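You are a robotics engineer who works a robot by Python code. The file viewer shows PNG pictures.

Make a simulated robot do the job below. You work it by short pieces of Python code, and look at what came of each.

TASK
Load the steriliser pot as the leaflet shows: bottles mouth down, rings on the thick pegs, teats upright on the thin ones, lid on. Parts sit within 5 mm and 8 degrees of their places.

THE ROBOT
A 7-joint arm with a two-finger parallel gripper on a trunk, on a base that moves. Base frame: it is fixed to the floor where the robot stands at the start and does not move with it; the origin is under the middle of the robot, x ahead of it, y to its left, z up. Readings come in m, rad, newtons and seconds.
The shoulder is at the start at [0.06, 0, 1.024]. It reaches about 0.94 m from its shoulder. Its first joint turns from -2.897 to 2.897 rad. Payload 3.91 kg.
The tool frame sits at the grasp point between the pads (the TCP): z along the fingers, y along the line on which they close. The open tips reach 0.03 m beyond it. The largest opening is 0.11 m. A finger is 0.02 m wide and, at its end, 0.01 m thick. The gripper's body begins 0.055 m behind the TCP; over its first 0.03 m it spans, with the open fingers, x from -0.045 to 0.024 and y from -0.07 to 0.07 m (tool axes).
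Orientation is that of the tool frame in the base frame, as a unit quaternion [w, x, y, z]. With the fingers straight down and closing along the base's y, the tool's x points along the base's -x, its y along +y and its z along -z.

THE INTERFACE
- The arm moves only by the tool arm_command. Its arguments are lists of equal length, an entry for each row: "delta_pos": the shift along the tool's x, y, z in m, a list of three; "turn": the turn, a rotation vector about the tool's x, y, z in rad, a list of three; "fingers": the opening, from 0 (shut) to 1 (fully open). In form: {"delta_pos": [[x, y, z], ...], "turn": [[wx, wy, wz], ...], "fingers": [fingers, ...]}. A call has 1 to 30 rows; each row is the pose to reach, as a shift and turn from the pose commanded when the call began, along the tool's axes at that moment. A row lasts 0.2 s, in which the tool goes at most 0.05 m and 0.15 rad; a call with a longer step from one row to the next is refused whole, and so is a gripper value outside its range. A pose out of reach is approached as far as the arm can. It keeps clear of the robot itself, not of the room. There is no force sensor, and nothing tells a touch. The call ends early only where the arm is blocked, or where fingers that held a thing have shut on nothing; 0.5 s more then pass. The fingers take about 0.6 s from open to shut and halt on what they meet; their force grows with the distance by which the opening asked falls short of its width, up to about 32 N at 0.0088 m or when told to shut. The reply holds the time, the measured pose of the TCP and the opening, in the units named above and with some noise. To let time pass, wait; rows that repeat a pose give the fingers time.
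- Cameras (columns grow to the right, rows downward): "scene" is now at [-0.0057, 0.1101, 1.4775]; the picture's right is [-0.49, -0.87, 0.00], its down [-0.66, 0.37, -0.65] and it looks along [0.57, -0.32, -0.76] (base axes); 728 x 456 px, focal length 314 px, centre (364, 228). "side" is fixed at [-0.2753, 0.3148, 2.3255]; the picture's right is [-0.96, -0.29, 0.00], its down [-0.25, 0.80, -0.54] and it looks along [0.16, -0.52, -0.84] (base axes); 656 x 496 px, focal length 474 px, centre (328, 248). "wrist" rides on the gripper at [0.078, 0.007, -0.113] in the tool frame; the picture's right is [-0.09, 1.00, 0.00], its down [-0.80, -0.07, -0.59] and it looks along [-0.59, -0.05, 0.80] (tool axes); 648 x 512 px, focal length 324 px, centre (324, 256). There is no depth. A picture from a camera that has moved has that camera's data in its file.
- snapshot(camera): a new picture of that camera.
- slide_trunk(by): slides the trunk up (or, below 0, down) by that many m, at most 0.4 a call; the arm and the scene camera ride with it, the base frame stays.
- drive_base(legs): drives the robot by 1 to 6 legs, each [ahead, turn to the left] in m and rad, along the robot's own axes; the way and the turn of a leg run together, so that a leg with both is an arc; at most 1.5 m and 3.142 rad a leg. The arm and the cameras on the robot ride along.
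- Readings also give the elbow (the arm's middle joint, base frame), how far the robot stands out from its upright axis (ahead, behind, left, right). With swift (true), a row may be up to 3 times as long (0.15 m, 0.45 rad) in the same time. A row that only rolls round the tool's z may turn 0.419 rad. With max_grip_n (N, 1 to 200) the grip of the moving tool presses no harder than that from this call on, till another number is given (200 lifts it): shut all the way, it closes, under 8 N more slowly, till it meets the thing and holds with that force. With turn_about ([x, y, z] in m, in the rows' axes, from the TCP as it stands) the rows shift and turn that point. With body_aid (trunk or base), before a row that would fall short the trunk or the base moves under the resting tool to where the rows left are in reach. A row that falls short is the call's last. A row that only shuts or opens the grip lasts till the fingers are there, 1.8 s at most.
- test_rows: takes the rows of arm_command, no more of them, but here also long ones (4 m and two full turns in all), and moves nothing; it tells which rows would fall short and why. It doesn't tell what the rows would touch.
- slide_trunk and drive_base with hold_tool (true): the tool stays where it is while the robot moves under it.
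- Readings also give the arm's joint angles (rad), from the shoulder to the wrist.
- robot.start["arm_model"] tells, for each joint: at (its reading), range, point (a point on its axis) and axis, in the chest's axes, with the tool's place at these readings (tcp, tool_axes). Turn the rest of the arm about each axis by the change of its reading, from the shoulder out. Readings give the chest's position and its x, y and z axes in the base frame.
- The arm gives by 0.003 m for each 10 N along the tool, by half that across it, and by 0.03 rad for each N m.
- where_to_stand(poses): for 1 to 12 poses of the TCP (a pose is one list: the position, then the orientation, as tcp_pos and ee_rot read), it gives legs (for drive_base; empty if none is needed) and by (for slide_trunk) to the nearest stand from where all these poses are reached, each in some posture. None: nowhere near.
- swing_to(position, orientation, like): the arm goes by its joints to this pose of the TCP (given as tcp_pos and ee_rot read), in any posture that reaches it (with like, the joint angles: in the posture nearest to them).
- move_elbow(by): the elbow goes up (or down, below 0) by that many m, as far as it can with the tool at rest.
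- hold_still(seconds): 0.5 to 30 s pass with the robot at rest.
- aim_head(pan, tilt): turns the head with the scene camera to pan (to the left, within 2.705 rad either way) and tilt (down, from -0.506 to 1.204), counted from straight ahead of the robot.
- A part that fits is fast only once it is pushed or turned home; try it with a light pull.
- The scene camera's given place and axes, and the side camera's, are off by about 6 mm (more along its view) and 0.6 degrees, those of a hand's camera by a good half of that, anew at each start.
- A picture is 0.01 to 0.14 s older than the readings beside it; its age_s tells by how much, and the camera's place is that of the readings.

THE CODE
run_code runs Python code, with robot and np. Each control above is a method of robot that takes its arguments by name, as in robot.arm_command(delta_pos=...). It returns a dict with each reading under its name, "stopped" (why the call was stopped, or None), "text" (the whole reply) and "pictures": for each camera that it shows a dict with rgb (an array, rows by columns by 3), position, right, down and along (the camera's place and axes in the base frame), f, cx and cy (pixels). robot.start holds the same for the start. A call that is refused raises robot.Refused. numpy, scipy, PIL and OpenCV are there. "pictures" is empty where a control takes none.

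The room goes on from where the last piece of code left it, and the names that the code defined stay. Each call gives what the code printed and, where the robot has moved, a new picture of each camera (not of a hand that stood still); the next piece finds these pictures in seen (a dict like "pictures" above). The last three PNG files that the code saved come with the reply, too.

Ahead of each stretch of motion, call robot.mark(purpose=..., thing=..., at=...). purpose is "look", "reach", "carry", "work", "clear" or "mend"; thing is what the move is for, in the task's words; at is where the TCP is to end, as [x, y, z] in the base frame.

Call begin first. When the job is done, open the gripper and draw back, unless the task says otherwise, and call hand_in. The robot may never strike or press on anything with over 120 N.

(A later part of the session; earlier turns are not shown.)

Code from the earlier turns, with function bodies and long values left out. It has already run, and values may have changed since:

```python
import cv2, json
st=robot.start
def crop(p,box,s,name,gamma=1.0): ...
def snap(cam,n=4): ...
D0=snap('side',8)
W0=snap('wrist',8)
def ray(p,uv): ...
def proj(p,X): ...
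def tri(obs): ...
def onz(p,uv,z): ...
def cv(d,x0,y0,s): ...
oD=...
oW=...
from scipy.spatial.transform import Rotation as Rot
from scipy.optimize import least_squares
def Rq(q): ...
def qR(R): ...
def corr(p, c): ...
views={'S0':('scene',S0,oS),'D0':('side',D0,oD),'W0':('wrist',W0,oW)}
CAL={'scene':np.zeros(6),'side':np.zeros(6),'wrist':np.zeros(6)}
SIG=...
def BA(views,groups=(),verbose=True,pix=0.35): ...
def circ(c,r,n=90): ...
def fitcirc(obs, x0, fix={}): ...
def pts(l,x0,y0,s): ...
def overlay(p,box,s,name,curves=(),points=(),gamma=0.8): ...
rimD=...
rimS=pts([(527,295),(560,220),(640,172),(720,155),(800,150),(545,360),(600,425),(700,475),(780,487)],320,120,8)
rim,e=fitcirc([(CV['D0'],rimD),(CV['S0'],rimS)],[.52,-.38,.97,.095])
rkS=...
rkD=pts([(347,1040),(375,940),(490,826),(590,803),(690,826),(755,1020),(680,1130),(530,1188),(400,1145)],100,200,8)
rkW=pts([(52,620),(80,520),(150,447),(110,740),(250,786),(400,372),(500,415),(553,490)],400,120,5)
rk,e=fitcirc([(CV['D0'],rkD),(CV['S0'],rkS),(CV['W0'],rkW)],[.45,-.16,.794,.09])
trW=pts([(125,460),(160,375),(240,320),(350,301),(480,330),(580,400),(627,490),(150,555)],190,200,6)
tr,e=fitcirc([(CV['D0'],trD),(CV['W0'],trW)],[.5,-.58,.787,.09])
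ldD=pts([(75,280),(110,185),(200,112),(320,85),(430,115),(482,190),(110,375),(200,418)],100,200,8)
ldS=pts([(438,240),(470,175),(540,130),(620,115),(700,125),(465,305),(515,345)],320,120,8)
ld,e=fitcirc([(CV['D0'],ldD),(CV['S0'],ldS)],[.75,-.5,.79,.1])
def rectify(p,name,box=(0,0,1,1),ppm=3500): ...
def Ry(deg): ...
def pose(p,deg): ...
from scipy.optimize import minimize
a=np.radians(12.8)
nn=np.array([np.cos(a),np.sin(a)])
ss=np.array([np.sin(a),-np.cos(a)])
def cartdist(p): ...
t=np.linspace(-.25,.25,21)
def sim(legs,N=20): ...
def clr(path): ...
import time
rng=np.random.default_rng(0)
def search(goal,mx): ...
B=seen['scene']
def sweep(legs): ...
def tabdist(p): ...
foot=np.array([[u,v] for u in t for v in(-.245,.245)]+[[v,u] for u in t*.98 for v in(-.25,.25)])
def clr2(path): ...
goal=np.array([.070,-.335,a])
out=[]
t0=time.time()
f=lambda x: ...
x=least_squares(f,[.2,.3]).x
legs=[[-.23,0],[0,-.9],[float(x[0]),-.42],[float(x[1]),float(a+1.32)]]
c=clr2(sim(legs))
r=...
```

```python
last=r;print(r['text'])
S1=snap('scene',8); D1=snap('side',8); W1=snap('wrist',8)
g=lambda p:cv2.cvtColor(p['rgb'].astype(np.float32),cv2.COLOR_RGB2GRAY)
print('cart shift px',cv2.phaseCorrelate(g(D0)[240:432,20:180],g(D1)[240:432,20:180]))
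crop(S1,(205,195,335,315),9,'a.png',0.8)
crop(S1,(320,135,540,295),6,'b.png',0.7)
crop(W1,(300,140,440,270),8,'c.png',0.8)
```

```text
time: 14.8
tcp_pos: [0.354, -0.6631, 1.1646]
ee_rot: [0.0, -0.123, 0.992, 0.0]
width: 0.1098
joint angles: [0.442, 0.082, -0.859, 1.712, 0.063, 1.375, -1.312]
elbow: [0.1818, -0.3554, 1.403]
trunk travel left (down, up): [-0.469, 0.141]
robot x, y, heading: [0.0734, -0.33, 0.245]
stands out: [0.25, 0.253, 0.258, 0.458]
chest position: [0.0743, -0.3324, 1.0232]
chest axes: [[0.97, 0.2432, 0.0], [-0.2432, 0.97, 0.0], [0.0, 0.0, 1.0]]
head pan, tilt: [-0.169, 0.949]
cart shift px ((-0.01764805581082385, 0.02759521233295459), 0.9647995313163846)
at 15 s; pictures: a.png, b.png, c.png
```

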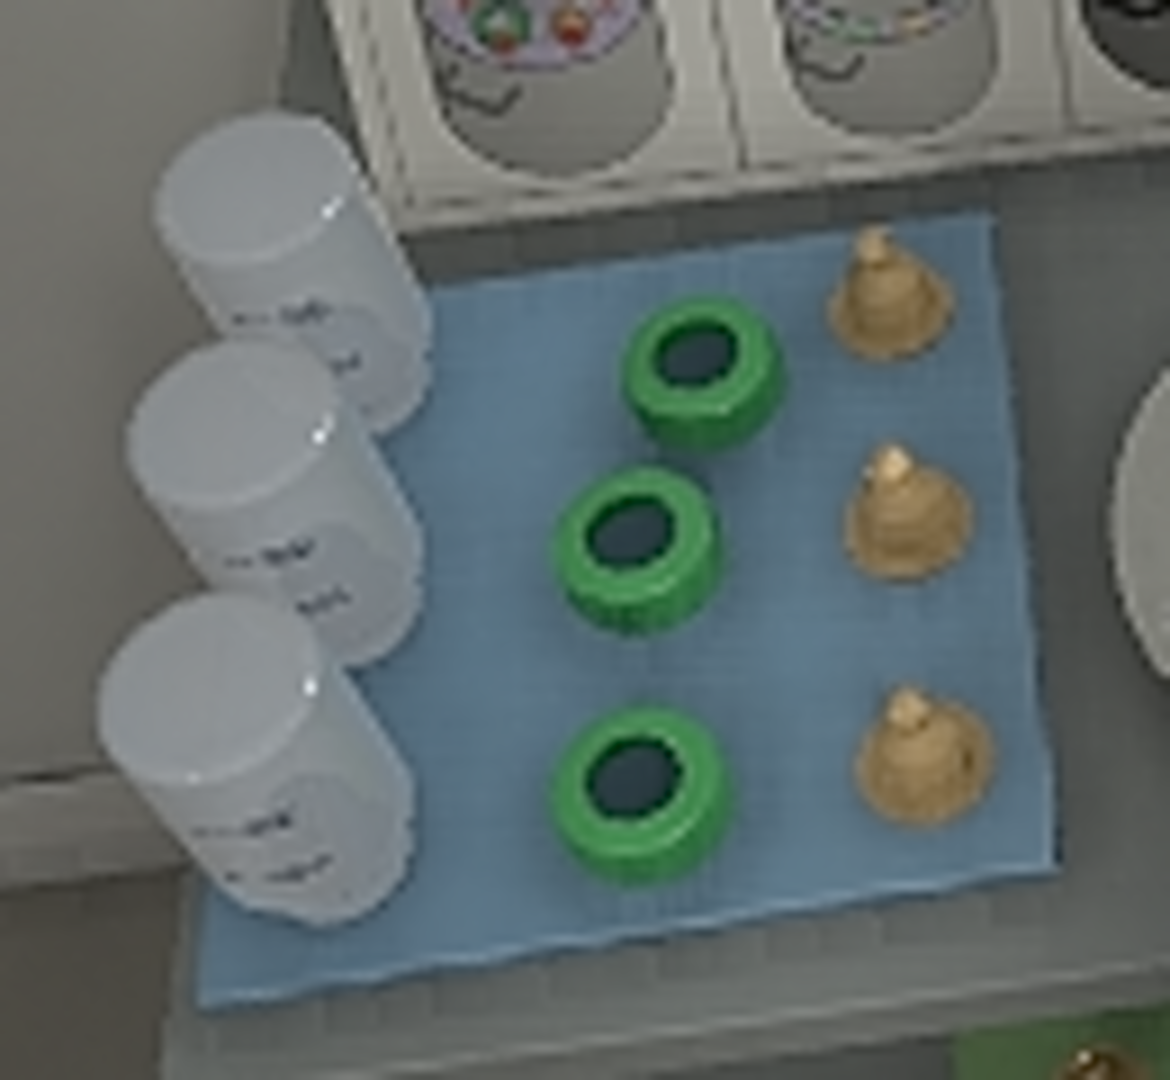

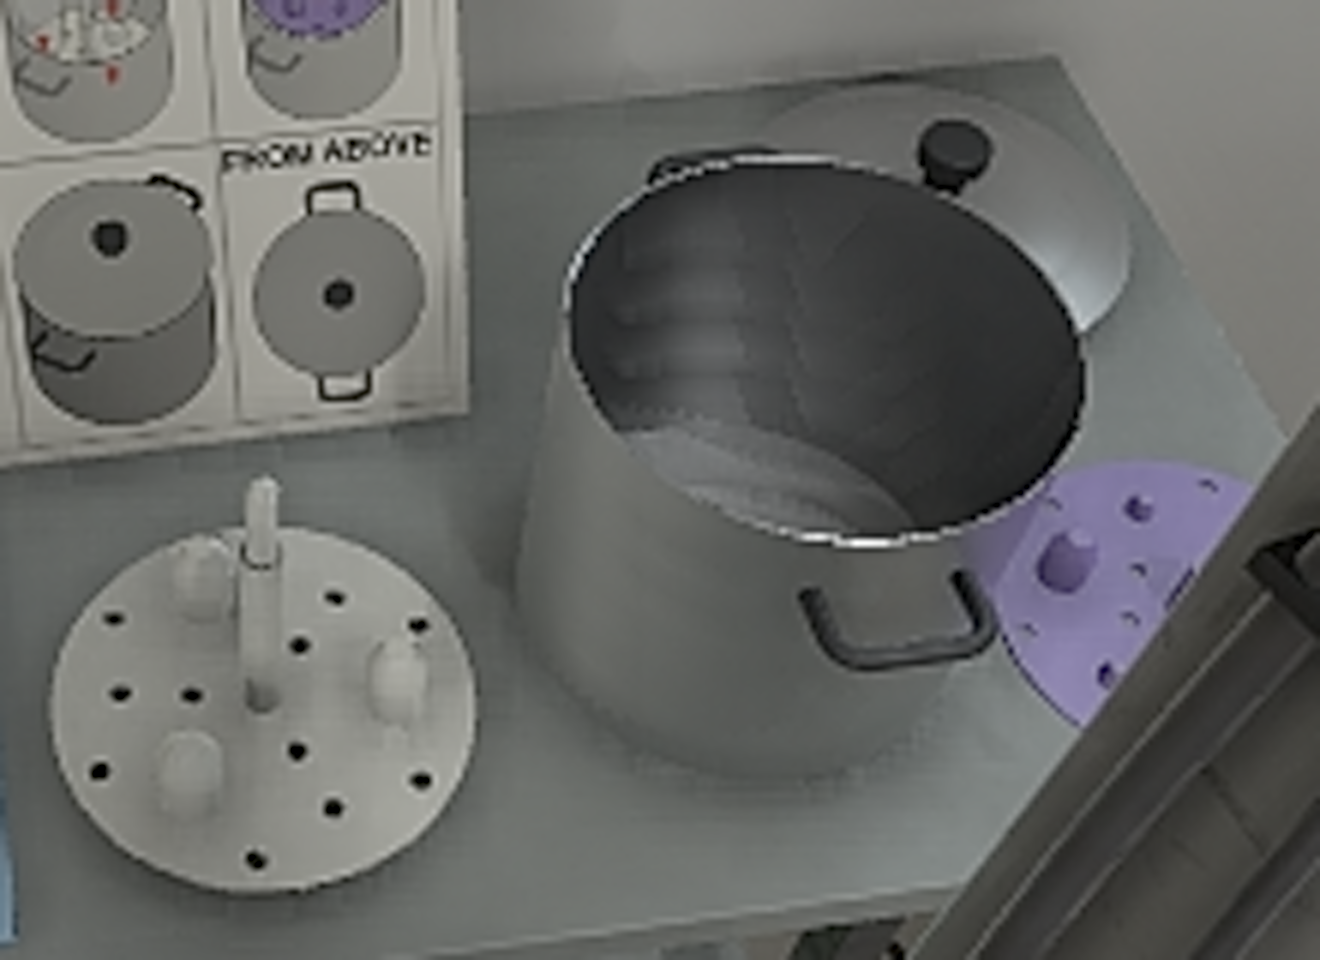

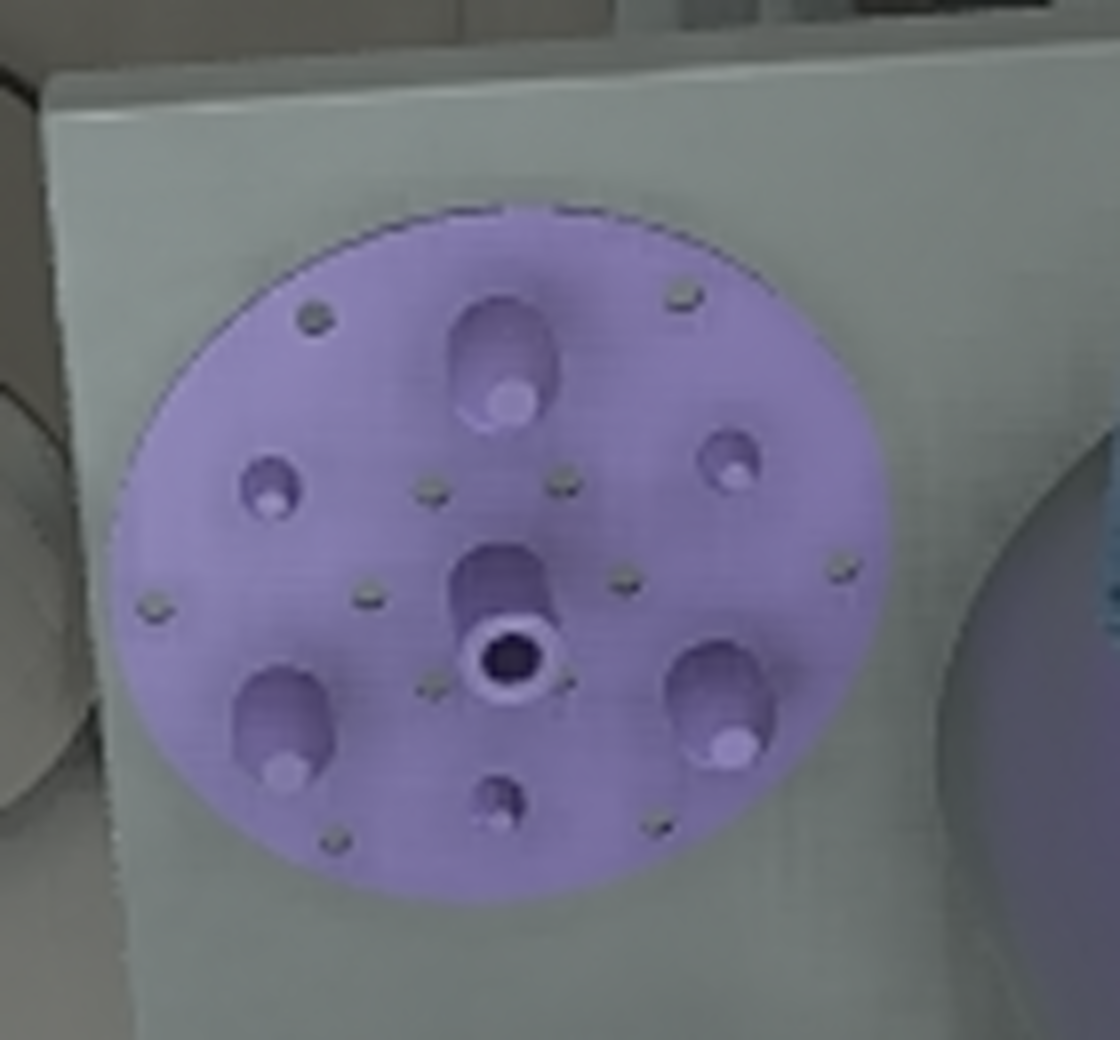

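```python
crop(W1,(490,140,648,300),7,'a.png',0.8)
crop(S1,(322,208,406,290),12,'b.png',0.8)
crop(D1,(170,200,230,260),16,'c.png',0.8)
```

```text
at 15 s; pictures: a.png, b.png, c.png
```

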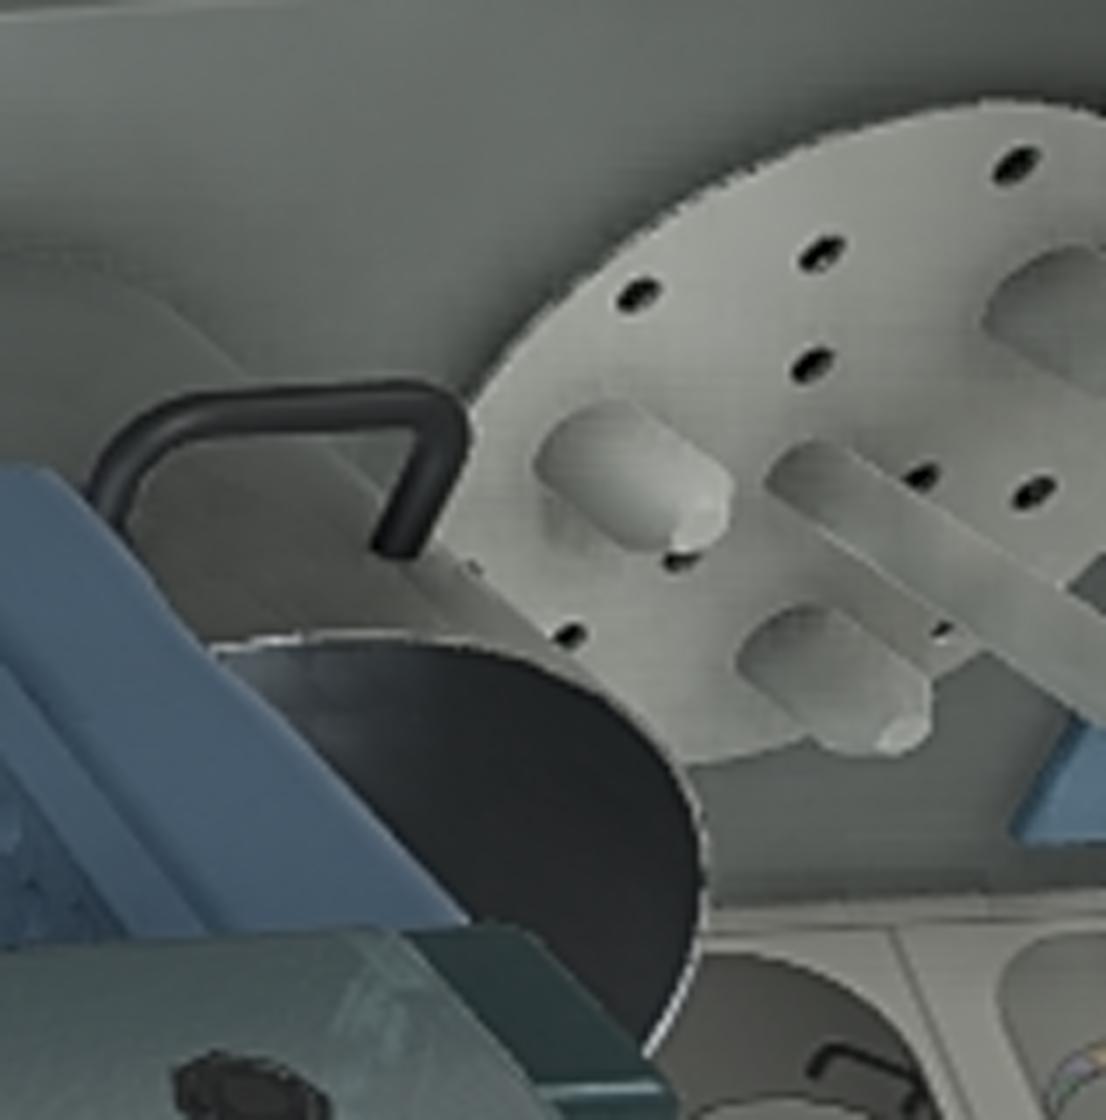

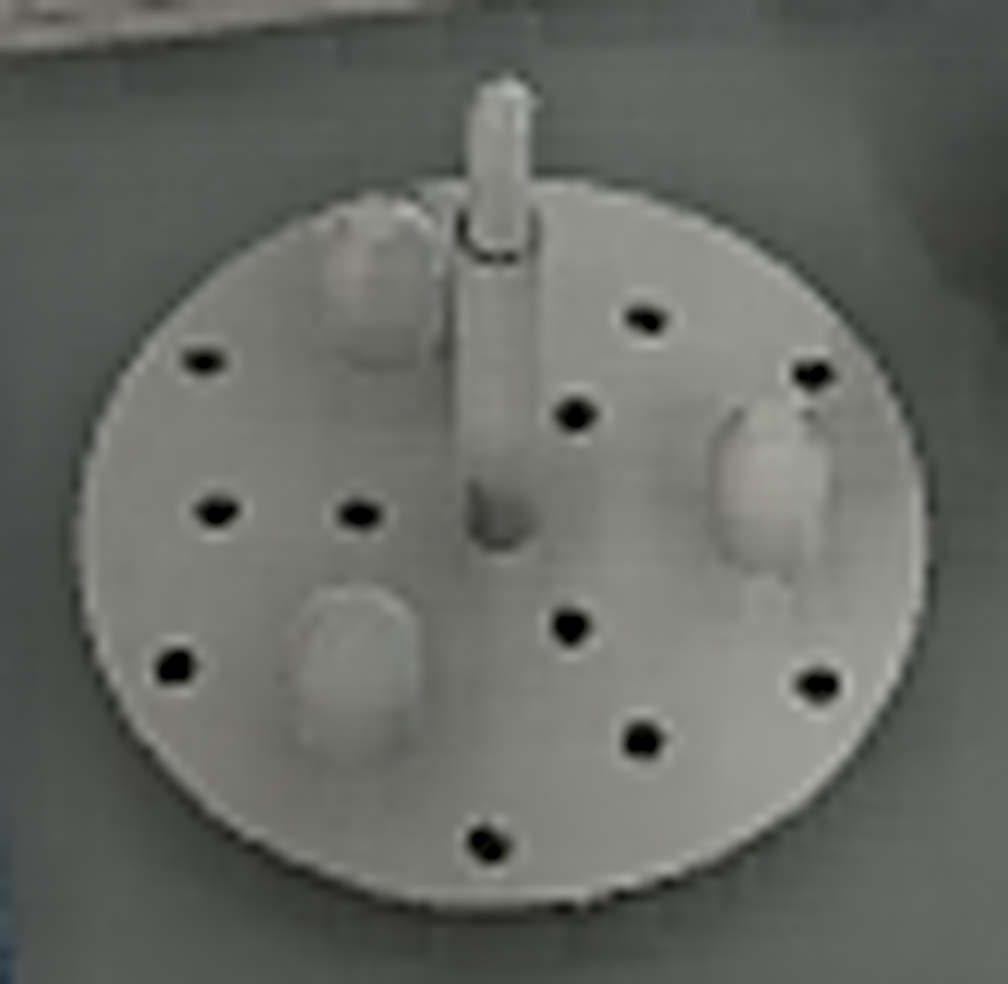

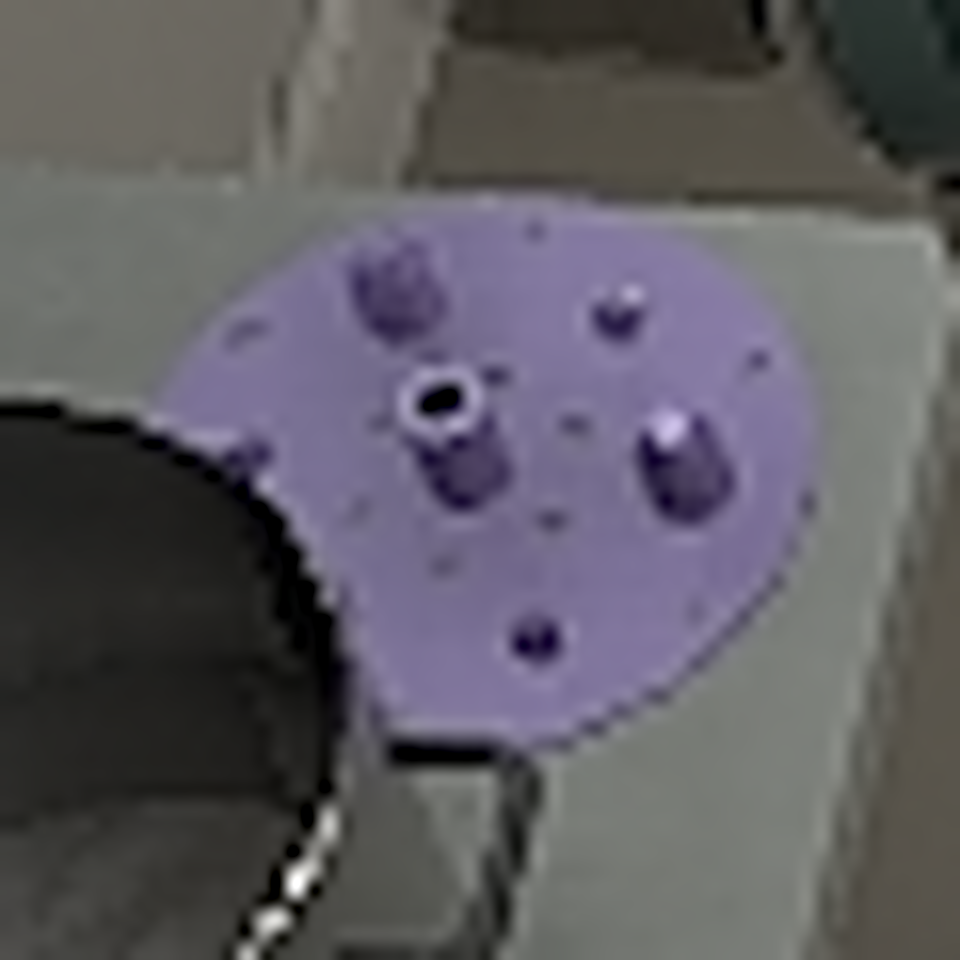

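```python
oS1={**cv(dict(M1=(992,211),M2=(1058,870),M3=(195,1008),R1=(695,353),R2=(630,532),R3=(634,776),T1=(872,243),T2=(890,462),T3=(906,706),B1=(253,187),B2=(232,422),B3=(209,686)),205,195,9),
**cv(dict(H1=(203,361),H2=(216,512),H3=(360,514),H4=(175,667),H5=(488,845),H6=(571,626),H7=(642,740),H8=(818,685),H9=(812,374),H11=(645,320),H12=(575,414),post=(502,92)),322,208,12),
**cv(dict(C1=(1057,57),L1=(470,412),knob=(957,145),K3=(1080,541)),320,135,6)}
oW1={**cv(dict(H5=(1016,164),H7=(821,254),H8=(638,295),H6=(812,366),H2=(1034,492),H11=(569,635),P2=(700,531),P1=(900,738)),490,140,7),
**cv(dict(hub=(512,658),K1=(512,402),K2=(285,772),K3=(733,748),N1=(270,505),N2=(736,475),N3=(498,818),C2=(45,118)),300,140,8)}
oW.update(cv(dict(K1=(286,437),N1=(203,495),N2=(476,423)),190,200,6))
oD.update(cv(dict(hub=(441,399),K1=(667,428),C2=(940,228)),170,200,16))
oD['knob']=pts([(247,193)],100,200,8)[0]
views['S1']=('scene',S1,oS1);views['W1']=('wrist',W1,oW1)
groups=[['M1','M2','M3','M4'],['R1','R2','R3'],['T1','T2','T3'],['B1','B2','B3'],['P1','P2','P3'],['H%d'%i for i in range(1,13)],['K1','K2','K3'],['N1','N2','N3']]
C,CV,X=BA(views,groups)
rimS1=pts([(566,295),(590,230),(660,180),(770,159),(880,172),(990,220),(1060,295),(1087,375),(1055,470),(980,523),(870,543),(770,527),(680,487),(605,415)],320,135,6)
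rimW1=pts([(230,650),(300,639),(400,636),(500,650),(600,693),(670,765),(704,860),(695,970),(655,1045)],490,140,7)
rimobs={'D0':rimD,'S0':rimS,'S1':rimS1,'W1':rimW1}
rim,e=fitcirc([(CV[k],v) for k,v in rimobs.items()],rim);print('rim',rim,e)
rkS1=pts([(76,560),(120,385),(250,240),(560,177),(750,240),(890,390),(930,550),(880,730),(720,865),(500,908),(290,850),(130,720)],322,208,12)
rkW1=pts([(480,400),(600,265),(800,148),(1000,100),(700,764)],490,140,7)
rkobs={'D0':rkD,'S0':rkS,'S1':rkS1,'W0':rkW,'W1':rkW1}
rk,e=fitcirc([(CV[k],v) for k,v in rkobs.items()],rk);print('rack',rk,e)
trW1=pts([(108,580),(160,410),(300,270),(520,205),(720,255),(850,390),(892,530),(840,710),(690,850),(480,905),(280,855),(150,730)],300,140,8)
trD1=pts([(160,400),(270,275),(400,212),(520,198),(680,235),(790,330),(820,430),(780,575),(680,685),(560,745)],170,200,16)
trobs={'D0':trD1,'W0':trW,'W1':trW1,'S1':pts([(1060,473),(1140,461),(1230,476),(1010,650),(1070,718)],320,135,6)}
tr,e=fitcirc([(CV[k],v) for k,v in trobs.items()],tr);print('tray',tr,e)
ldobs={'D0':ldD,'S0':ldS,'S1':pts([(765,125),(820,95),(900,84),(1000,105),(1090,165),(1132,250),(1095,325)],320,135,6)}
ld,e=fitcirc([(CV[k],v) for k,v in ldobs.items()],ld);print('lid',ld,e)
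for uv in pts([(860,660),(965,648)],320,135,6): print(onz(CV['S1'],uv,.93))
```

```text
cost 22.727254497300105
scene [-0.0008 -0.0006  0.0055  0.0026 -0.0026  0.0007]
side [-0.0011 -0.0007 -0.0036 -0.0009 -0.003   0.0013]
wrist [-0.0022  0.0003  0.0003  0.001   0.0001  0.0027]
B1 [0.4784 0.1483 0.8782] {'S0': [-0.0, -0.0], 'D0': [-0.0, -0.0], 'S1': [0.0, 0.1]}
B2 [0.4059 0.1298 0.8782] {'S0': [-0.1, 0.1], 'D0': [0.1, -0.1], 'S1': [0.1, -0.1]}
B3 [0.333  0.1113 0.8781] {'S0': [0.0, -0.2], 'D0': [0.1, 0.2], 'S1': [-0.0, 0.0]}
C1 [ 0.92   -0.5754  0.7727] {'S0': [-0.1, -0.1], 'D0': [0.0, 0.0], 'S1': [0.0, 0.1]}
C2 [ 0.4526 -0.6755  0.7756] {'D0': [1.2, 0.2], 'W1': [0.0, 0.2]}
H1 [ 0.4935 -0.0973  0.7893] {'S0': [0.0, -0.0], 'D0': [0.2, 0.2], 'S1': [0.1, -0.2]}
H10 [ 0.5345 -0.1618  0.7893] {'S0': [0.1, 0.1], 'D0': [-0.1, -0.1]}
H11 [ 0.5105 -0.1921  0.7893] {'S1': [0.0, 0.1], 'W1': [0.0, 0.1]}
H2 [ 0.4555 -0.1047  0.7893] {'S0': [0.1, 0.1], 'D0': [0.1, 0.1], 'S1': [0.0, -0.1], 'W1': [-0.0, 0.1]}
H3 [ 0.4569 -0.135   0.7893] {'S0': [-0.0, -0.0], 'D0': [0.0, 0.0], 'S1': [-0.0, 0.0]}
H4 [ 0.4177 -0.1007  0.7893] {'S0': [0.0, -0.0], 'D0': [0.1, -0.0], 'S1': [-0.0, -0.0]}
H5 [ 0.3824 -0.168   0.7893] {'S0': [0.2, 0.1], 'D0': [0.0, -0.0], 'S1': [0.0, -0.1], 'W1': [0.1, 0.1]}
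H6 [ 0.4332 -0.1809  0.7893] {'S0': [-0.1, -0.1], 'D0': [-0.1, -0.1], 'S1': [-0.1, 0.0], 'W1': [-0.0, -0.2]}
H7 [ 0.408  -0.197   0.7893] {'S0': [0.1, 0.0], 'D0': [-0.1, -0.1], 'S1': [-0.1, -0.0], 'W1': [0.0, -0.0]}
H8 [ 0.4235 -0.2319  0.7893] {'S0': [-0.0, -0.0], 'D0': [-0.0, -0.1], 'W0': [-0.2, -0.0], 'S1': [-0.1, -0.1], 'W1': [0.1, 0.0]}
H9 [ 0.4992 -0.2287  0.7894] {'S0': [-0.0, 0.0], 'D0': [-0.2, 0.0], 'W0': [-0.1, -0.1], 'S1': [-0.1, 0.1]}
K1 [ 0.4831 -0.5779  0.8075] {'D0': [-0.3, 0.1], 'W0': [-0.2, -0.3], 'W1': [0.1, 0.1]}
K3 [ 0.5538 -0.5129  0.8074] {'S1': [0.0, -0.3], 'W1': [0.0, -0.2]}
L1 [ 0.6331 -0.2505  0.7749] {'S0': [-0.3, -0.1], 'D0': [0.1, -0.4], 'S1': [-0.1, 0.2]}
M1 [ 0.5577 -0.0225  0.7815] {'S0': [0.2, -0.2], 'D0': [-0.0, 0.0], 'S1': [-0.2, 0.1]}
M2 [ 0.3454 -0.0763  0.7815] {'S0': [0.4, 0.9], 'D0': [-0.2, -0.0], 'W0': [-0.0, 0.2], 'S1': [-0.0, -0.3]}
M3 [0.2911 0.1354 0.7815] {'D0': [0.1, 0.2], 'S1': [0.1, -0.1]}
M4 [0.5037 0.1893 0.7815] {'S0': [-0.2, -0.1], 'D0': [0.2, -0.0]}
N1 [ 0.5224 -0.6194  0.7869] {'W0': [0.4, 0.0], 'W1': [-0.3, -0.2]}
N2 [ 0.5006 -0.5236  0.7868] {'W0': [-0.1, 0.3], 'W1': [0.2, -0.1]}
P1 [ 0.5059 -0.1343  0.8288] {'S0': [0.2, -0.3], 'D0': [-0.1, 0.0], 'W1': [0.2, -0.0]}
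P2 [ 0.4615 -0.2191  0.829 ] {'S0': [-0.1, 0.3], 'D0': [-0.0, -0.1], 'W0': [0.1, -0.1], 'W1': [-0.2, 0.0]}
P3 [ 0.4102 -0.1389  0.8289] {'S0': [-0.0, 0.1], 'D0': [-0.0, -0.1]}
R1 [0.4854 0.0479 0.8021] {'S0': [-0.1, -0.1], 'D0': [0.1, 0.1], 'W0': [-0.1, -0.0], 'S1': [-0.1, 0.0]}
R2 [0.4257 0.0519 0.802 ] {'S0': [-0.1, -0.1], 'D0': [0.2, -0.2], 'W0': [0.1, -0.1], 'S1': [0.0, -0.1]}
R3 [0.3528 0.0333 0.8021] {'S0': [-0.0, -0.1], 'D0': [-0.1, -0.1], 'W0': [-0.1, -0.0], 'S1': [-0.1, 0.2]}
T1 [ 0.5158 -0.0007  0.8182] {'S0': [0.0, 0.2], 'D0': [-0.4, 0.0], 'S1': [0.2, 0.2]}
T2 [ 0.4431 -0.0192  0.8181] {'S0': [0.0, -0.0], 'D0': [0.1, 0.1], 'W0': [0.0, 0.1], 'S1': [-0.0, 0.1]}
T3 [ 0.3705 -0.0376  0.8181] {'S0': [0.1, -0.0], 'D0': [-0.1, 0.0], 'W0': [0.1, 0.0], 'S1': [0.1, 0.0]}
hub [ 0.5357 -0.5665  0.8144] {'D0': [-0.0, -0.0], 'W1': [0.0, -0.0]}
knob [ 0.7752 -0.4836  0.832 ] {'D0': [-0.0, 0.2], 'S1': [0.1, -0.1]}
post [ 0.459  -0.165   0.9335] {'S0': [0.0, 0.1], 'D0': [-0.1, -0.2], 'S1': [-0.1, 0.0]}
rim [ 0.5346 -0.3682  0.9469  0.0953] 0.3386292118921175
rack [ 0.4575 -0.1652  0.7901  0.0895] 0.40870354462833797
tray [ 0.5378 -0.5655  0.7803  0.0852] 0.3990098966955979
lid [ 0.7755 -0.484   0.7853  0.0999] 0.31681304889203776
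[ 0.4018 -0.3717  0.93  ]
[ 0.4094 -0.4077  0.93  ]
at 15 s; pictures: none, as the robot has not moved
```

```python
def toolcam(p,r):
    R=Rq(r['ee_rot']);q=dict(p);q['position']=R.T@(p['position']-np.array(r['tcp_pos']))
    for k in('right','down','along'):q[k]=R.T@p[k]
    return q
TC=toolcam(W1,last);print({k:TC[k] for k in('position','right','down','along')})
TC0=toolcam(W0,st);print({k:TC0[k] for k in('position','right','down','along')})
def seg(*P,n=15): return np.concatenate([np.linspace(P[i],P[i+1],n) for i in range(len(P)-1)])
def fing(w): return [seg([.01,s*w/2,-.02],[.01,s*w/2,.03],[-.01,s*w/2,.03],[-.01,s*w/2,-.02]) for s in(-1,1)]
overlay(TC,(100,180,250,320),7,'a.png',fing(.11),gamma=.6)
overlay(TC,(420,165,570,305),7,'b.png',fing(.11),gamma=.6)
print(robot.snapshot(camera='wrist').keys())
```

```text
{'position': array([ 0.0785,  0.0092, -0.113 ]), 'right': array([-0.0896,  0.996 , -0.0007]), 'down': array([-0.8003, -0.0725, -0.5951]), 'along': array([-0.5928, -0.0528,  0.8037])}
{'position': array([ 0.0774,  0.008 , -0.1136]), 'right': array([-0.0872,  0.9962,  0.0001]), 'down': array([-0.8017, -0.0702, -0.5937]), 'along': array([-0.5915, -0.0518,  0.8047])}
dict_keys(['stopped', 'text', 'taken', 'pictures'])
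at 15 s; pictures: a.png, b.png
```

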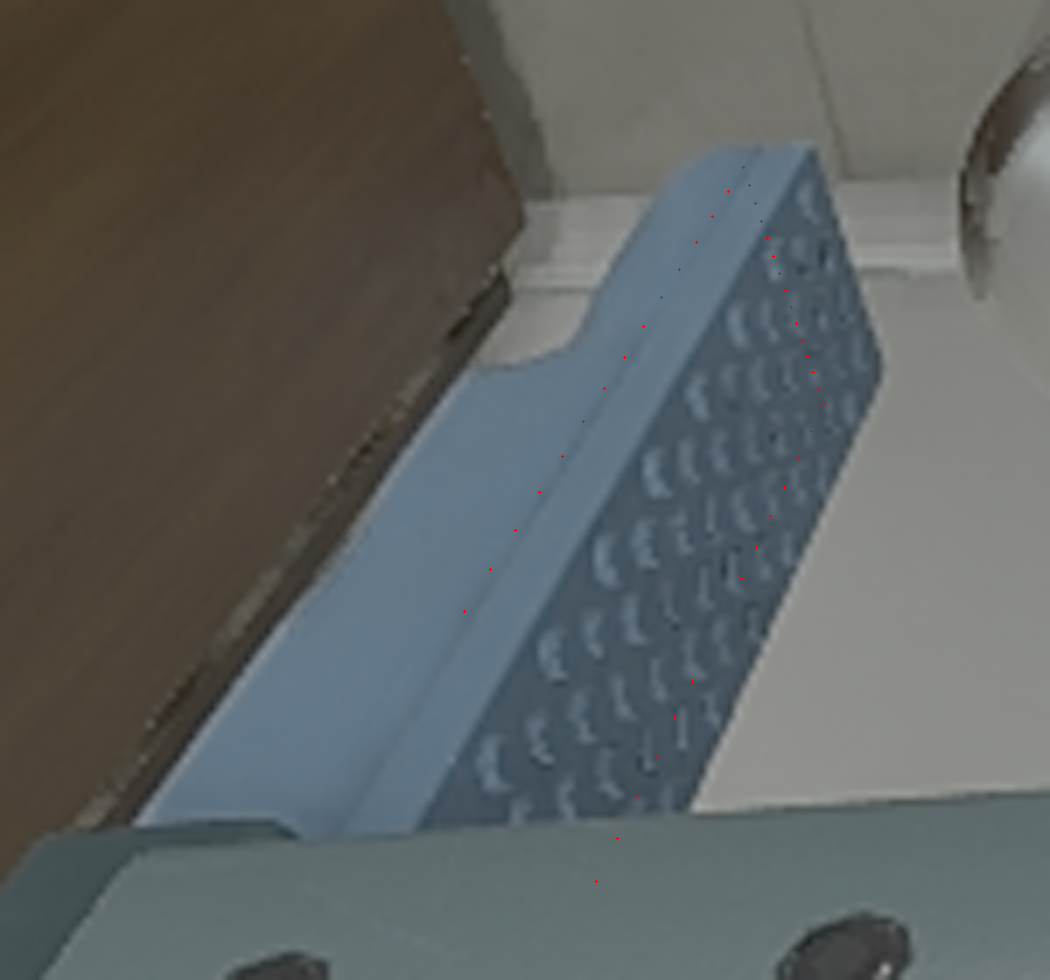

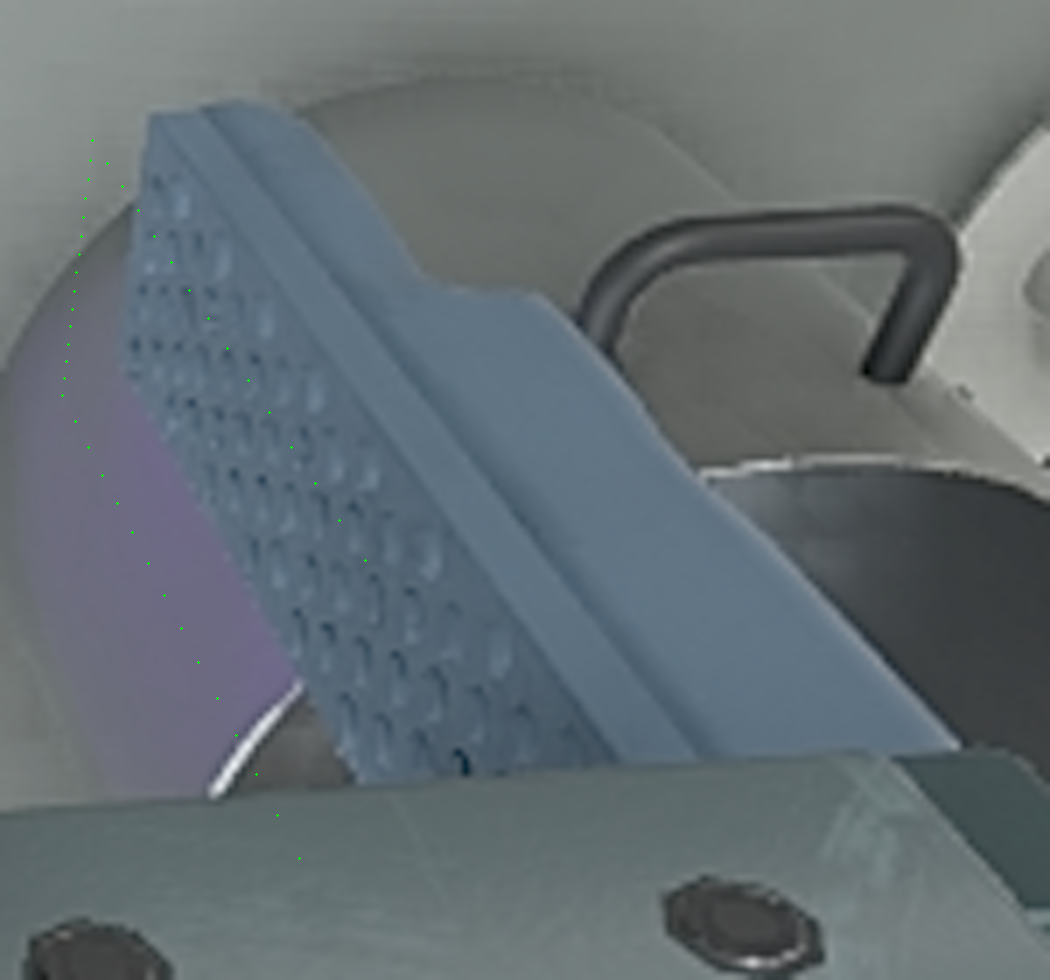

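```python
TCN=dict(TC0);TCN['position']=np.array([.078,.0078,-.1133])
for k in('right','down','along'):TCN[k]=(2*TC0[k]+TC[k])/3
Fobs=np.r_[pts([(814,143),(885,365)],100,180,7),pts([(150,114),(123,368)],420,165,7)]
def Fpts(e): return np.array([[.01+e[0],-.055-e[1],.03+e[2]],[-.01-e[0],-.055-e[1],.03+e[2]],[.01+e[0],.055+e[1],.03+e[2]],[-.01-e[0],.055+e[1],.03+e[2]]])
def BA(views,groups=(),verbose=True,pix=0.3):
    names=sorted({k for v in views.values() for k in v[2]})
    names=[k for k in names if sum(k in v[2] for v in views.values())>1]
    cams=list(CAL); vn=list(views)
    x0=np.r_[np.concatenate([CAL[c] for c in cams]),np.zeros(6*len(vn)),np.concatenate([tri([(corr(v[1],CAL[v[0]]),v[2][k]) for v in views.values() if k in v[2]])[0] for k in names]),0,0,0]
    sv=np.r_[[.0006]*3,[.001]*3]
    def un(x):
        C={c:x[6*i:6*i+6] for i,c in enumerate(cams)}
        V={n:x[18+6*i:24+6*i] for i,n in enumerate(vn)}
        X={k:x[18+6*len(vn)+3*i:][:3] for i,k in enumerate(names)}
        return C,V,X
    def res(x):
        C,V,X=un(x);r=[C[c]/SIG[c] for c in cams]+[V[n]/sv for n in vn]
        for n,(c,p,o) in views.items():
            q=corr(p,C[c]+V[n]);ks=[k for k in o if k in X]
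            if ks: r.append(((proj(q,np.array([X[k] for k in ks]))-np.array([o[k] for k in ks]))/pix).ravel())
        for g in groups:
            z=np.array([X[k][2] for k in g if k in X])
            if len(z)>1:r.append((z-z.mean())/0.0003)
        r.append((proj(corr(TCN,C['wrist']),Fpts(x[-3:]))-Fobs).ravel()/1.0);r.append(x[-3:]/[.001,.0002,.0007])
        return np.concatenate(r)
    s=least_squares(res,x0,loss='soft_l1',f_scale=2.,x_scale=0.005)
    C,V,X=un(s.x);CAL.update(C)
    CV={n:corr(p,C[c]+V[n]) for n,(c,p,o) in views.items()}
    print('cost',s.cost,'fing',s.x[-3:],s.fun[-11:-3].round(1))
    for c in cams:print(c,C[c])
    if verbose:
        for n in vn:print(n,V[n])
        for k in names:print(k,X[k],{n:np.round(proj(CV[n],X[k])-v[2][k],1).tolist() for n,v in views.items() if k in v[2] and np.abs(proj(CV[n],X[k])-v[2][k]).max()>.45})
    return C,CV,X
oD.pop('C2',None)
C,CV,X=BA(views,groups)
rim,e=fitcirc([(CV[k],v) for k,v in rimobs.items()],rim);print('rim',rim,e)
rk,e=fitcirc([(CV[k],v) for k,v in rkobs.items()],rk);print('rack',rk,e)

class G: pass
G.P=np.array(last['tcp_pos']);G.yaw=np.degrees(np.arctan2(-Rq(last['ee_rot'])[1,0],-Rq(last['ee_rot'])[0,0]));G.R=Ry(G.yaw);G.w=.11;G.log=[]
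def blend(Pts,rad):
    Pts=[np.array(p,float) for p in Pts];out=[Pts[0]]
    rad=np.broadcast_to(rad,max(len(Pts)-2,1))
    for i in range(1,len(Pts)-1):
        a_,b_,c_=Pts[i-1:i+2];l1=np.linalg.norm(b_-a_);l2=np.linalg.norm(c_-b_)
        A=b_+(a_-b_)/l1*min(rad[i-1],l1*(1 if i==1 else .5));B_=b_+(c_-b_)/l2*min(rad[i-1],l2*(1 if i==len(Pts)-2 else .5))
        for u in np.linspace(0,1,20):out.append((1-u)**2*A+2*u*(1-u)*b_+u*u*B_)
    out.append(Pts[-1]);return np.array(out)
def plan(way,yaw=None,w=None,rad=.05,step=.04,acc=.014,yr=(0,1),wr=(0,1),slow=None,slow0=None):
    # way: points after the present one; slow=(dist,step): speed limit over the last dist; slow0 over the first
    yaw=G.yaw if yaw is None else yaw;w=G.w if w is None else w
    Q=blend([G.P]+list(way),rad);s=np.r_[0,np.cumsum(np.linalg.norm(np.diff(Q,axis=0),axis=1))];L=s[-1]
    u=np.linspace(0,L,600);du=u[1]
    def ramp(x,r_):
        x=np.clip((x/L-r_[0])/(r_[1]-r_[0]),0,1);return .5*x+.5*x*x*(3-2*x)
    v=np.full(600,step);dy=np.abs(np.gradient(ramp(u,yr)*np.radians(yaw-G.yaw),du))
    v=np.minimum(v,.135/np.maximum(dy,1e-9))
    if slow:v[u>L-slow[0]]=np.minimum(v[u>L-slow[0]],slow[1])
    if slow0:v[u<slow0[0]]=np.minimum(v[u<slow0[0]],slow0[1])
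    v[0]=v[-1]=min(.003,v[0],v[-1])
    for i in range(1,600):v[i]=min(v[i],np.sqrt(v[i-1]**2+2*acc*du))
    for i in range(598,-1,-1):v[i]=min(v[i],np.sqrt(v[i+1]**2+2*acc*du))
    T=np.r_[0,np.cumsum(2*du/(v[1:]+v[:-1]))];n=int(np.ceil(T[-1]))
    uu=np.interp(np.linspace(0,T[-1],n+1)[1:],T,u)
    return [(np.array([np.interp(x,s,Q[:,j]) for j in range(3)]),G.yaw+(yaw-G.yaw)*ramp(x,yr),G.w+(w-G.w)*ramp(x,wr)) for x in uu]
def args(rows):
    return dict(delta_pos=[(G.R.T@(p-G.P)).tolist() for p,y,w in rows],turn=[Rot.from_matrix(G.R.T@Ry(y)).as_rotvec().tolist() for p,y,w in rows],fingers=[float(np.clip(w/.11,0,1)) for p,y,w in rows])
def run(rows,**kw):
    global last
    while rows:
        part,rows=rows[:30],rows[30:]
        r=robot.arm_command(**args(part),**kw);last=r
        G.P,G.yaw,G.w=part[-1];G.P=np.array(G.P);G.R=Ry(G.yaw)
        e=np.array(r['tcp_pos'])-G.P;er=Rot.from_matrix(Rq(r['ee_rot'])@G.R.T).as_rotvec()
        G.log.append((G.P,G.yaw,e,er))
        print('t',r['time'],'n',len(part),'cmd',G.P,round(G.yaw,1),'err mm',(e*1e3).round(1),'rot',er.round(4),'w',r['width'],'q',r['joint angles'],'chest',r['chest position'][2])
        if r['stopped'] or np.linalg.norm(e)>.008:
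            print(r['text']);raise RuntimeError('stopped')
    return r
def go(way,**k): return run(plan(way,**k))
def grip(w,**kw): return run([(G.P,G.yaw,w)],**kw)
def test(rows): print(robot.test_rows(**args([(np.array(p),y,.05) for p,y in rows]))['text'])
test([([.44,-.4,1.11],22),([.458,-.165,1.02],30),([.458,-.165,.9],30),([.458,-.165,1.1],30),([.535,-.368,1.1],12),([.535,-.368,.9],12),([.535,-.368,1.1],12),([.333,.111,1.08],14),([.333,.111,.89],14),([.478,.148,.89],14),([.535,-.368,1.1],12),([.775,-.484,1.03],0),([.775,-.484,.83],0)])
```

```text
cost 24.609537714872395 fing [-0.0004 -0.      0.0001] [-0.2 -0.1  0.1  1.   0.4  0.2 -0.5 -0.8]
scene [ 0.0002 -0.0013  0.0048  0.0031 -0.0035 -0.0009]
side [-0.0009 -0.0007 -0.0036  0.0004 -0.0039 -0.0009]
wrist [-0.0034  0.0018 -0.0009  0.0011  0.0006  0.0018]
S0 [ 0.0001  0.     -0.0001 -0.0001 -0.0001  0.0002]
D0 [-0.     -0.     -0.      0.     -0.0001 -0.    ]
W0 [-0.0001 -0.0001  0.0002  0.0001 -0.0002 -0.    ]
S1 [-0.0001 -0.0001  0.0001  0.0001  0.0001 -0.0002]
W1 [ 0.0001  0.     -0.0002  0.      0.0003  0.0003]
B1 [0.4782 0.1479 0.8793] {}
B2 [0.4057 0.1293 0.8793] {}
B3 [0.3328 0.1107 0.8793] {}
C1 [ 0.9216 -0.5751  0.774 ] {}
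H1 [ 0.4938 -0.0977  0.7906] {}
H10 [ 0.535  -0.1621  0.7906] {}
H11 [ 0.5111 -0.1925  0.7905] {}
H2 [ 0.4559 -0.1052  0.7906] {}
H3 [ 0.4573 -0.1354  0.7906] {}
H4 [ 0.418  -0.1012  0.7905] {}
H5 [ 0.3829 -0.1685  0.7905] {}
H6 [ 0.4337 -0.1814  0.7906] {}
H7 [ 0.4085 -0.1975  0.7905] {}
H8 [ 0.424  -0.2325  0.7905] {}
H9 [ 0.4998 -0.2291  0.7906] {}
K1 [ 0.4843 -0.5788  0.8083] {}
K3 [ 0.555  -0.5135  0.8083] {}
L1 [ 0.6338 -0.2506  0.7762] {}
M1 [ 0.5578 -0.0227  0.7828] {}
M2 [ 0.3456 -0.0769  0.7829] {'S0': [0.4, 0.9]}
M3 [0.2909 0.1345 0.7829] {}
M4 [0.5032 0.1889 0.7829] {}
N1 [ 0.5234 -0.6203  0.788 ] {}
N2 [ 0.5015 -0.5244  0.7879] {}
P1 [ 0.5064 -0.1346  0.83  ] {}
P2 [ 0.462  -0.2196  0.8302] {}
P3 [ 0.4106 -0.1394  0.8301] {}
R1 [0.4853 0.0475 0.8035] {}
R2 [0.4257 0.0514 0.8034] {}
R3 [0.3528 0.0326 0.8035] {}
T1 [ 0.5158 -0.001   0.8195] {}
T2 [ 0.4432 -0.0197  0.8194] {}
T3 [ 0.3706 -0.0381  0.8194] {}
hub [ 0.5372 -0.5672  0.8148] {}
knob [ 0.7772 -0.4837  0.8326] {}
post [ 0.4595 -0.1654  0.9347] {}
rim [ 0.5355 -0.3685  0.9481  0.0954] 0.32898799502239656
rack [ 0.458  -0.1657  0.7913  0.0896] 0.4044464049624589
every row is in reach
at 15 s; pictures: scene, wrist, side
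```

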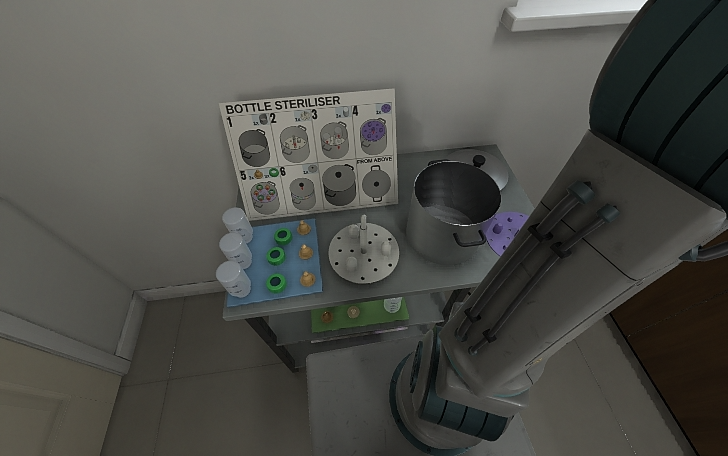

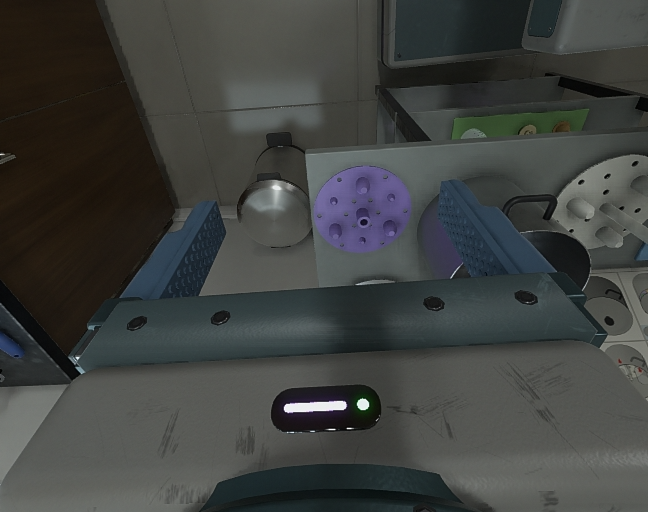

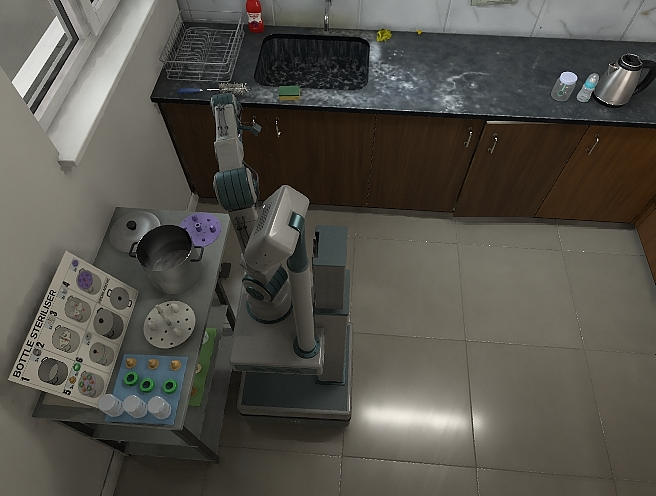

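```python
robot.mark(purpose='reach',thing='white bottle rack',at=[.459,-.165,.90])
go([[.46,-.53,1.145],[.495,-.385,1.11]],yaw=21,rad=.15)
W2=snap('wrist',4);W2r=last;W2c=(G.P,G.R)
S2=snap('scene',2)
q=corr(W2,CAL['wrist'])
overlay(q,(170,20,490,300),4,'a.png',[circ(rim[:3],rim[3]),circ([rim[0],rim[1],.781],.094)],gamma=.6)
```

```text
t 17.6 n 11 cmd [ 0.495 -0.385  1.11 ] 21.0 err mm [-0.2  0.5  1.4] rot [-0.0023  0.0016 -0.0004] w 0.1098 q [0.016, -0.028, -0.405, 1.96, -0.014, 1.21, -0.536] chest 1.0232
at 18 s; pictures: scene, wrist, side, a.png
```

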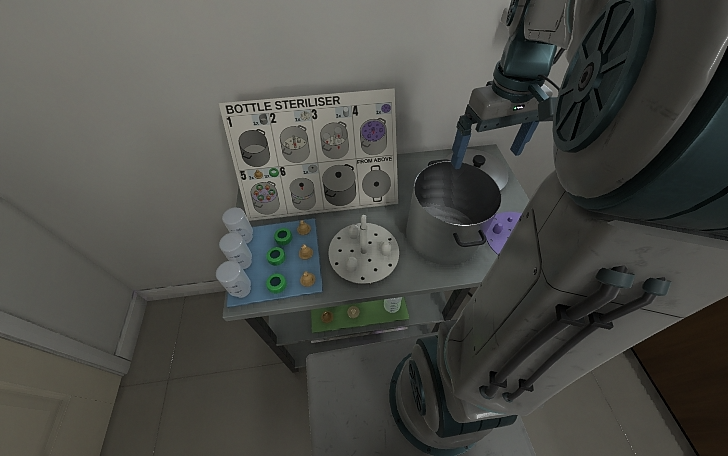

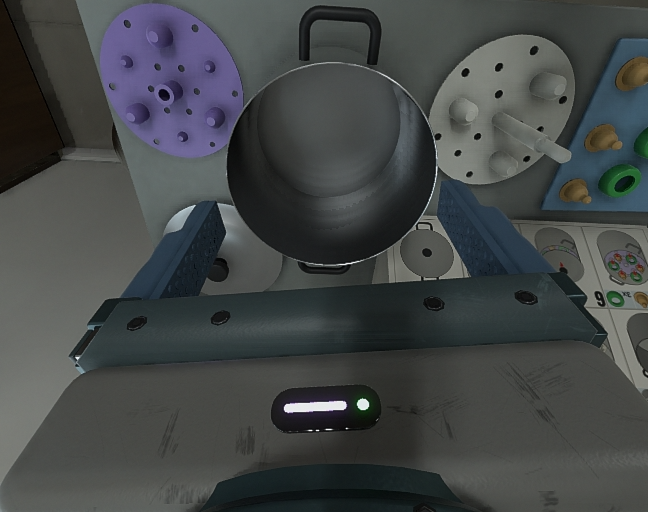

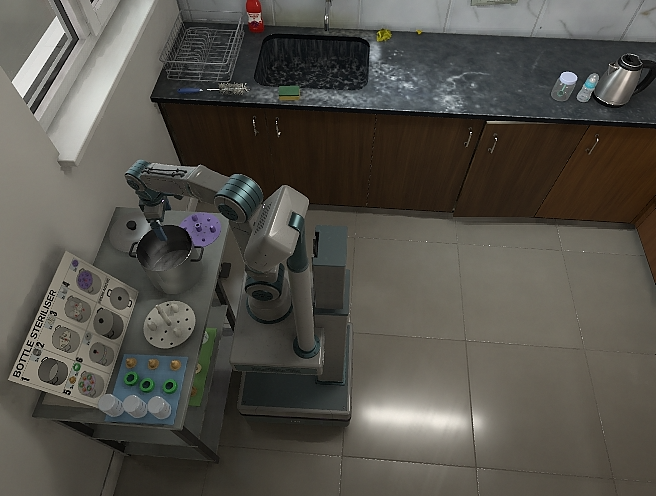

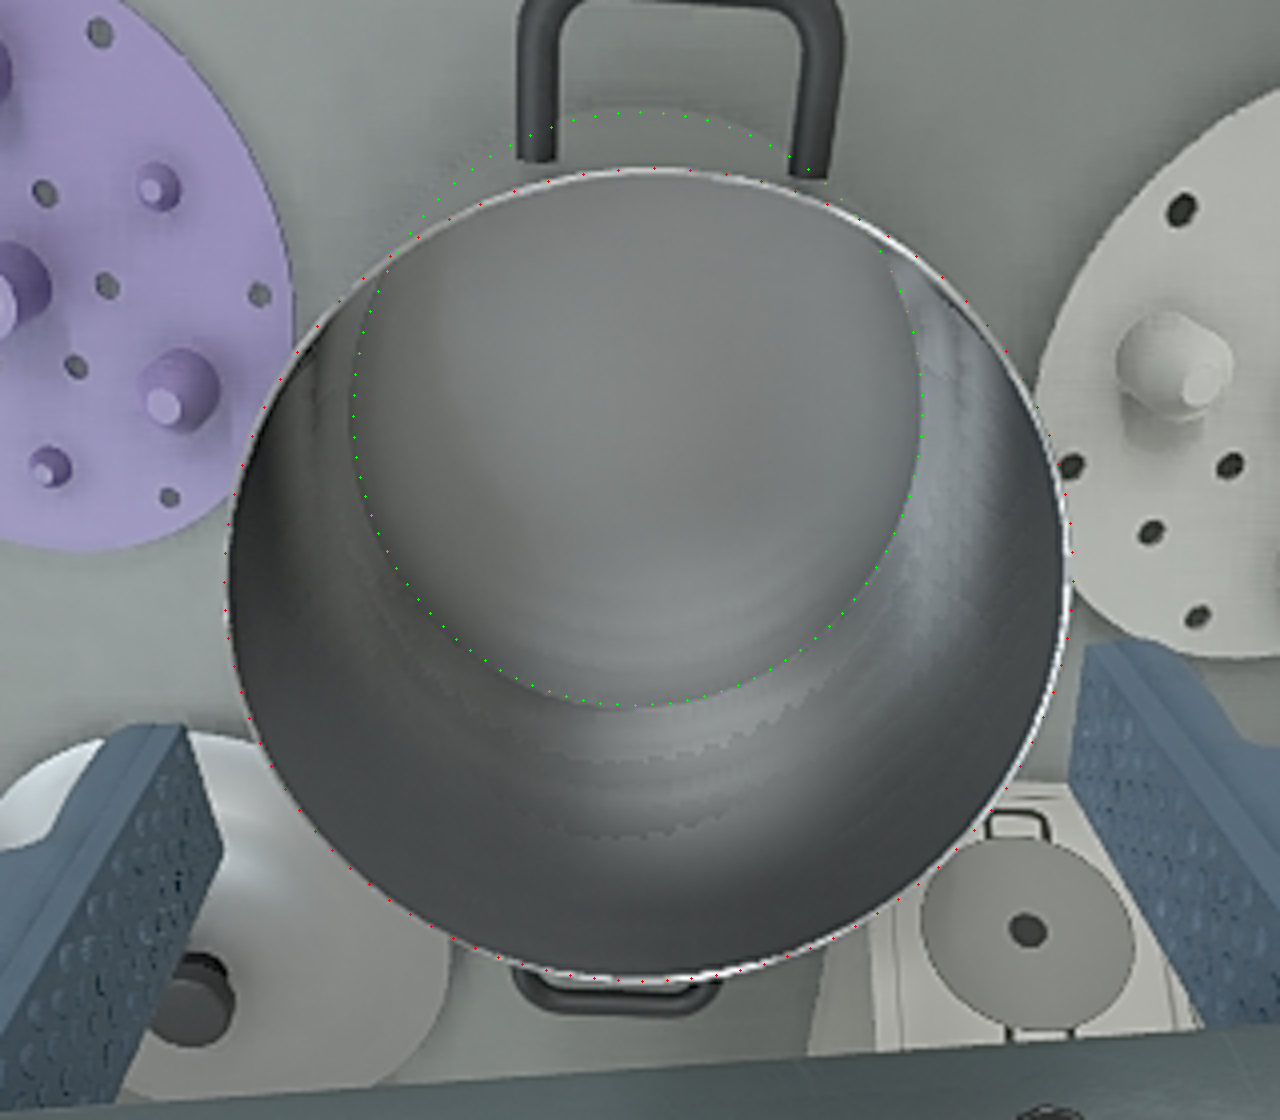

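```python
hp=[onz(q,uv,.93) for uv in pts([(537,160),(808,177),(617,1003)],170,20,4)]
d=hp[2]-(hp[0]+hp[1])/2;HAX=np.degrees(np.arctan2(d[1],d[0]));print('handle axis',HAX)
go([[.458,-.1655,1.05],[.458,-.1655,.985]],yaw=33,w=.045,rad=.07,yr=(0,.9))
W3=snap('wrist',4);W3c=(G.P,G.R)
q=corr(W3,CAL['wrist'])
overlay(q,(200,0,460,260),4,'a.png',[circ(rk[:3],rk[3])],[X[k] for k in X if k[0] in 'HP' or k=='post'],gamma=.8)
crop(W2,(420,20,648,220),5,'b.png',.8)
crop(W2,(90,0,250,165),7,'c.png',.8)
```

```text
handle axis 12.992716269190286
t 20.1 n 10 cmd [ 0.458  -0.1655  0.985 ] 33.0 err mm [ 2.1 -0.3 -0.7] rot [-0.0044  0.0008 -0.0001] w 0.0468 q [-0.262, 0.101, -0.073, 2.21, 0.009, 0.834, -0.145] chest 1.0232
at 20 s; pictures: scene, wrist, side, a.png, b.png, c.png
```

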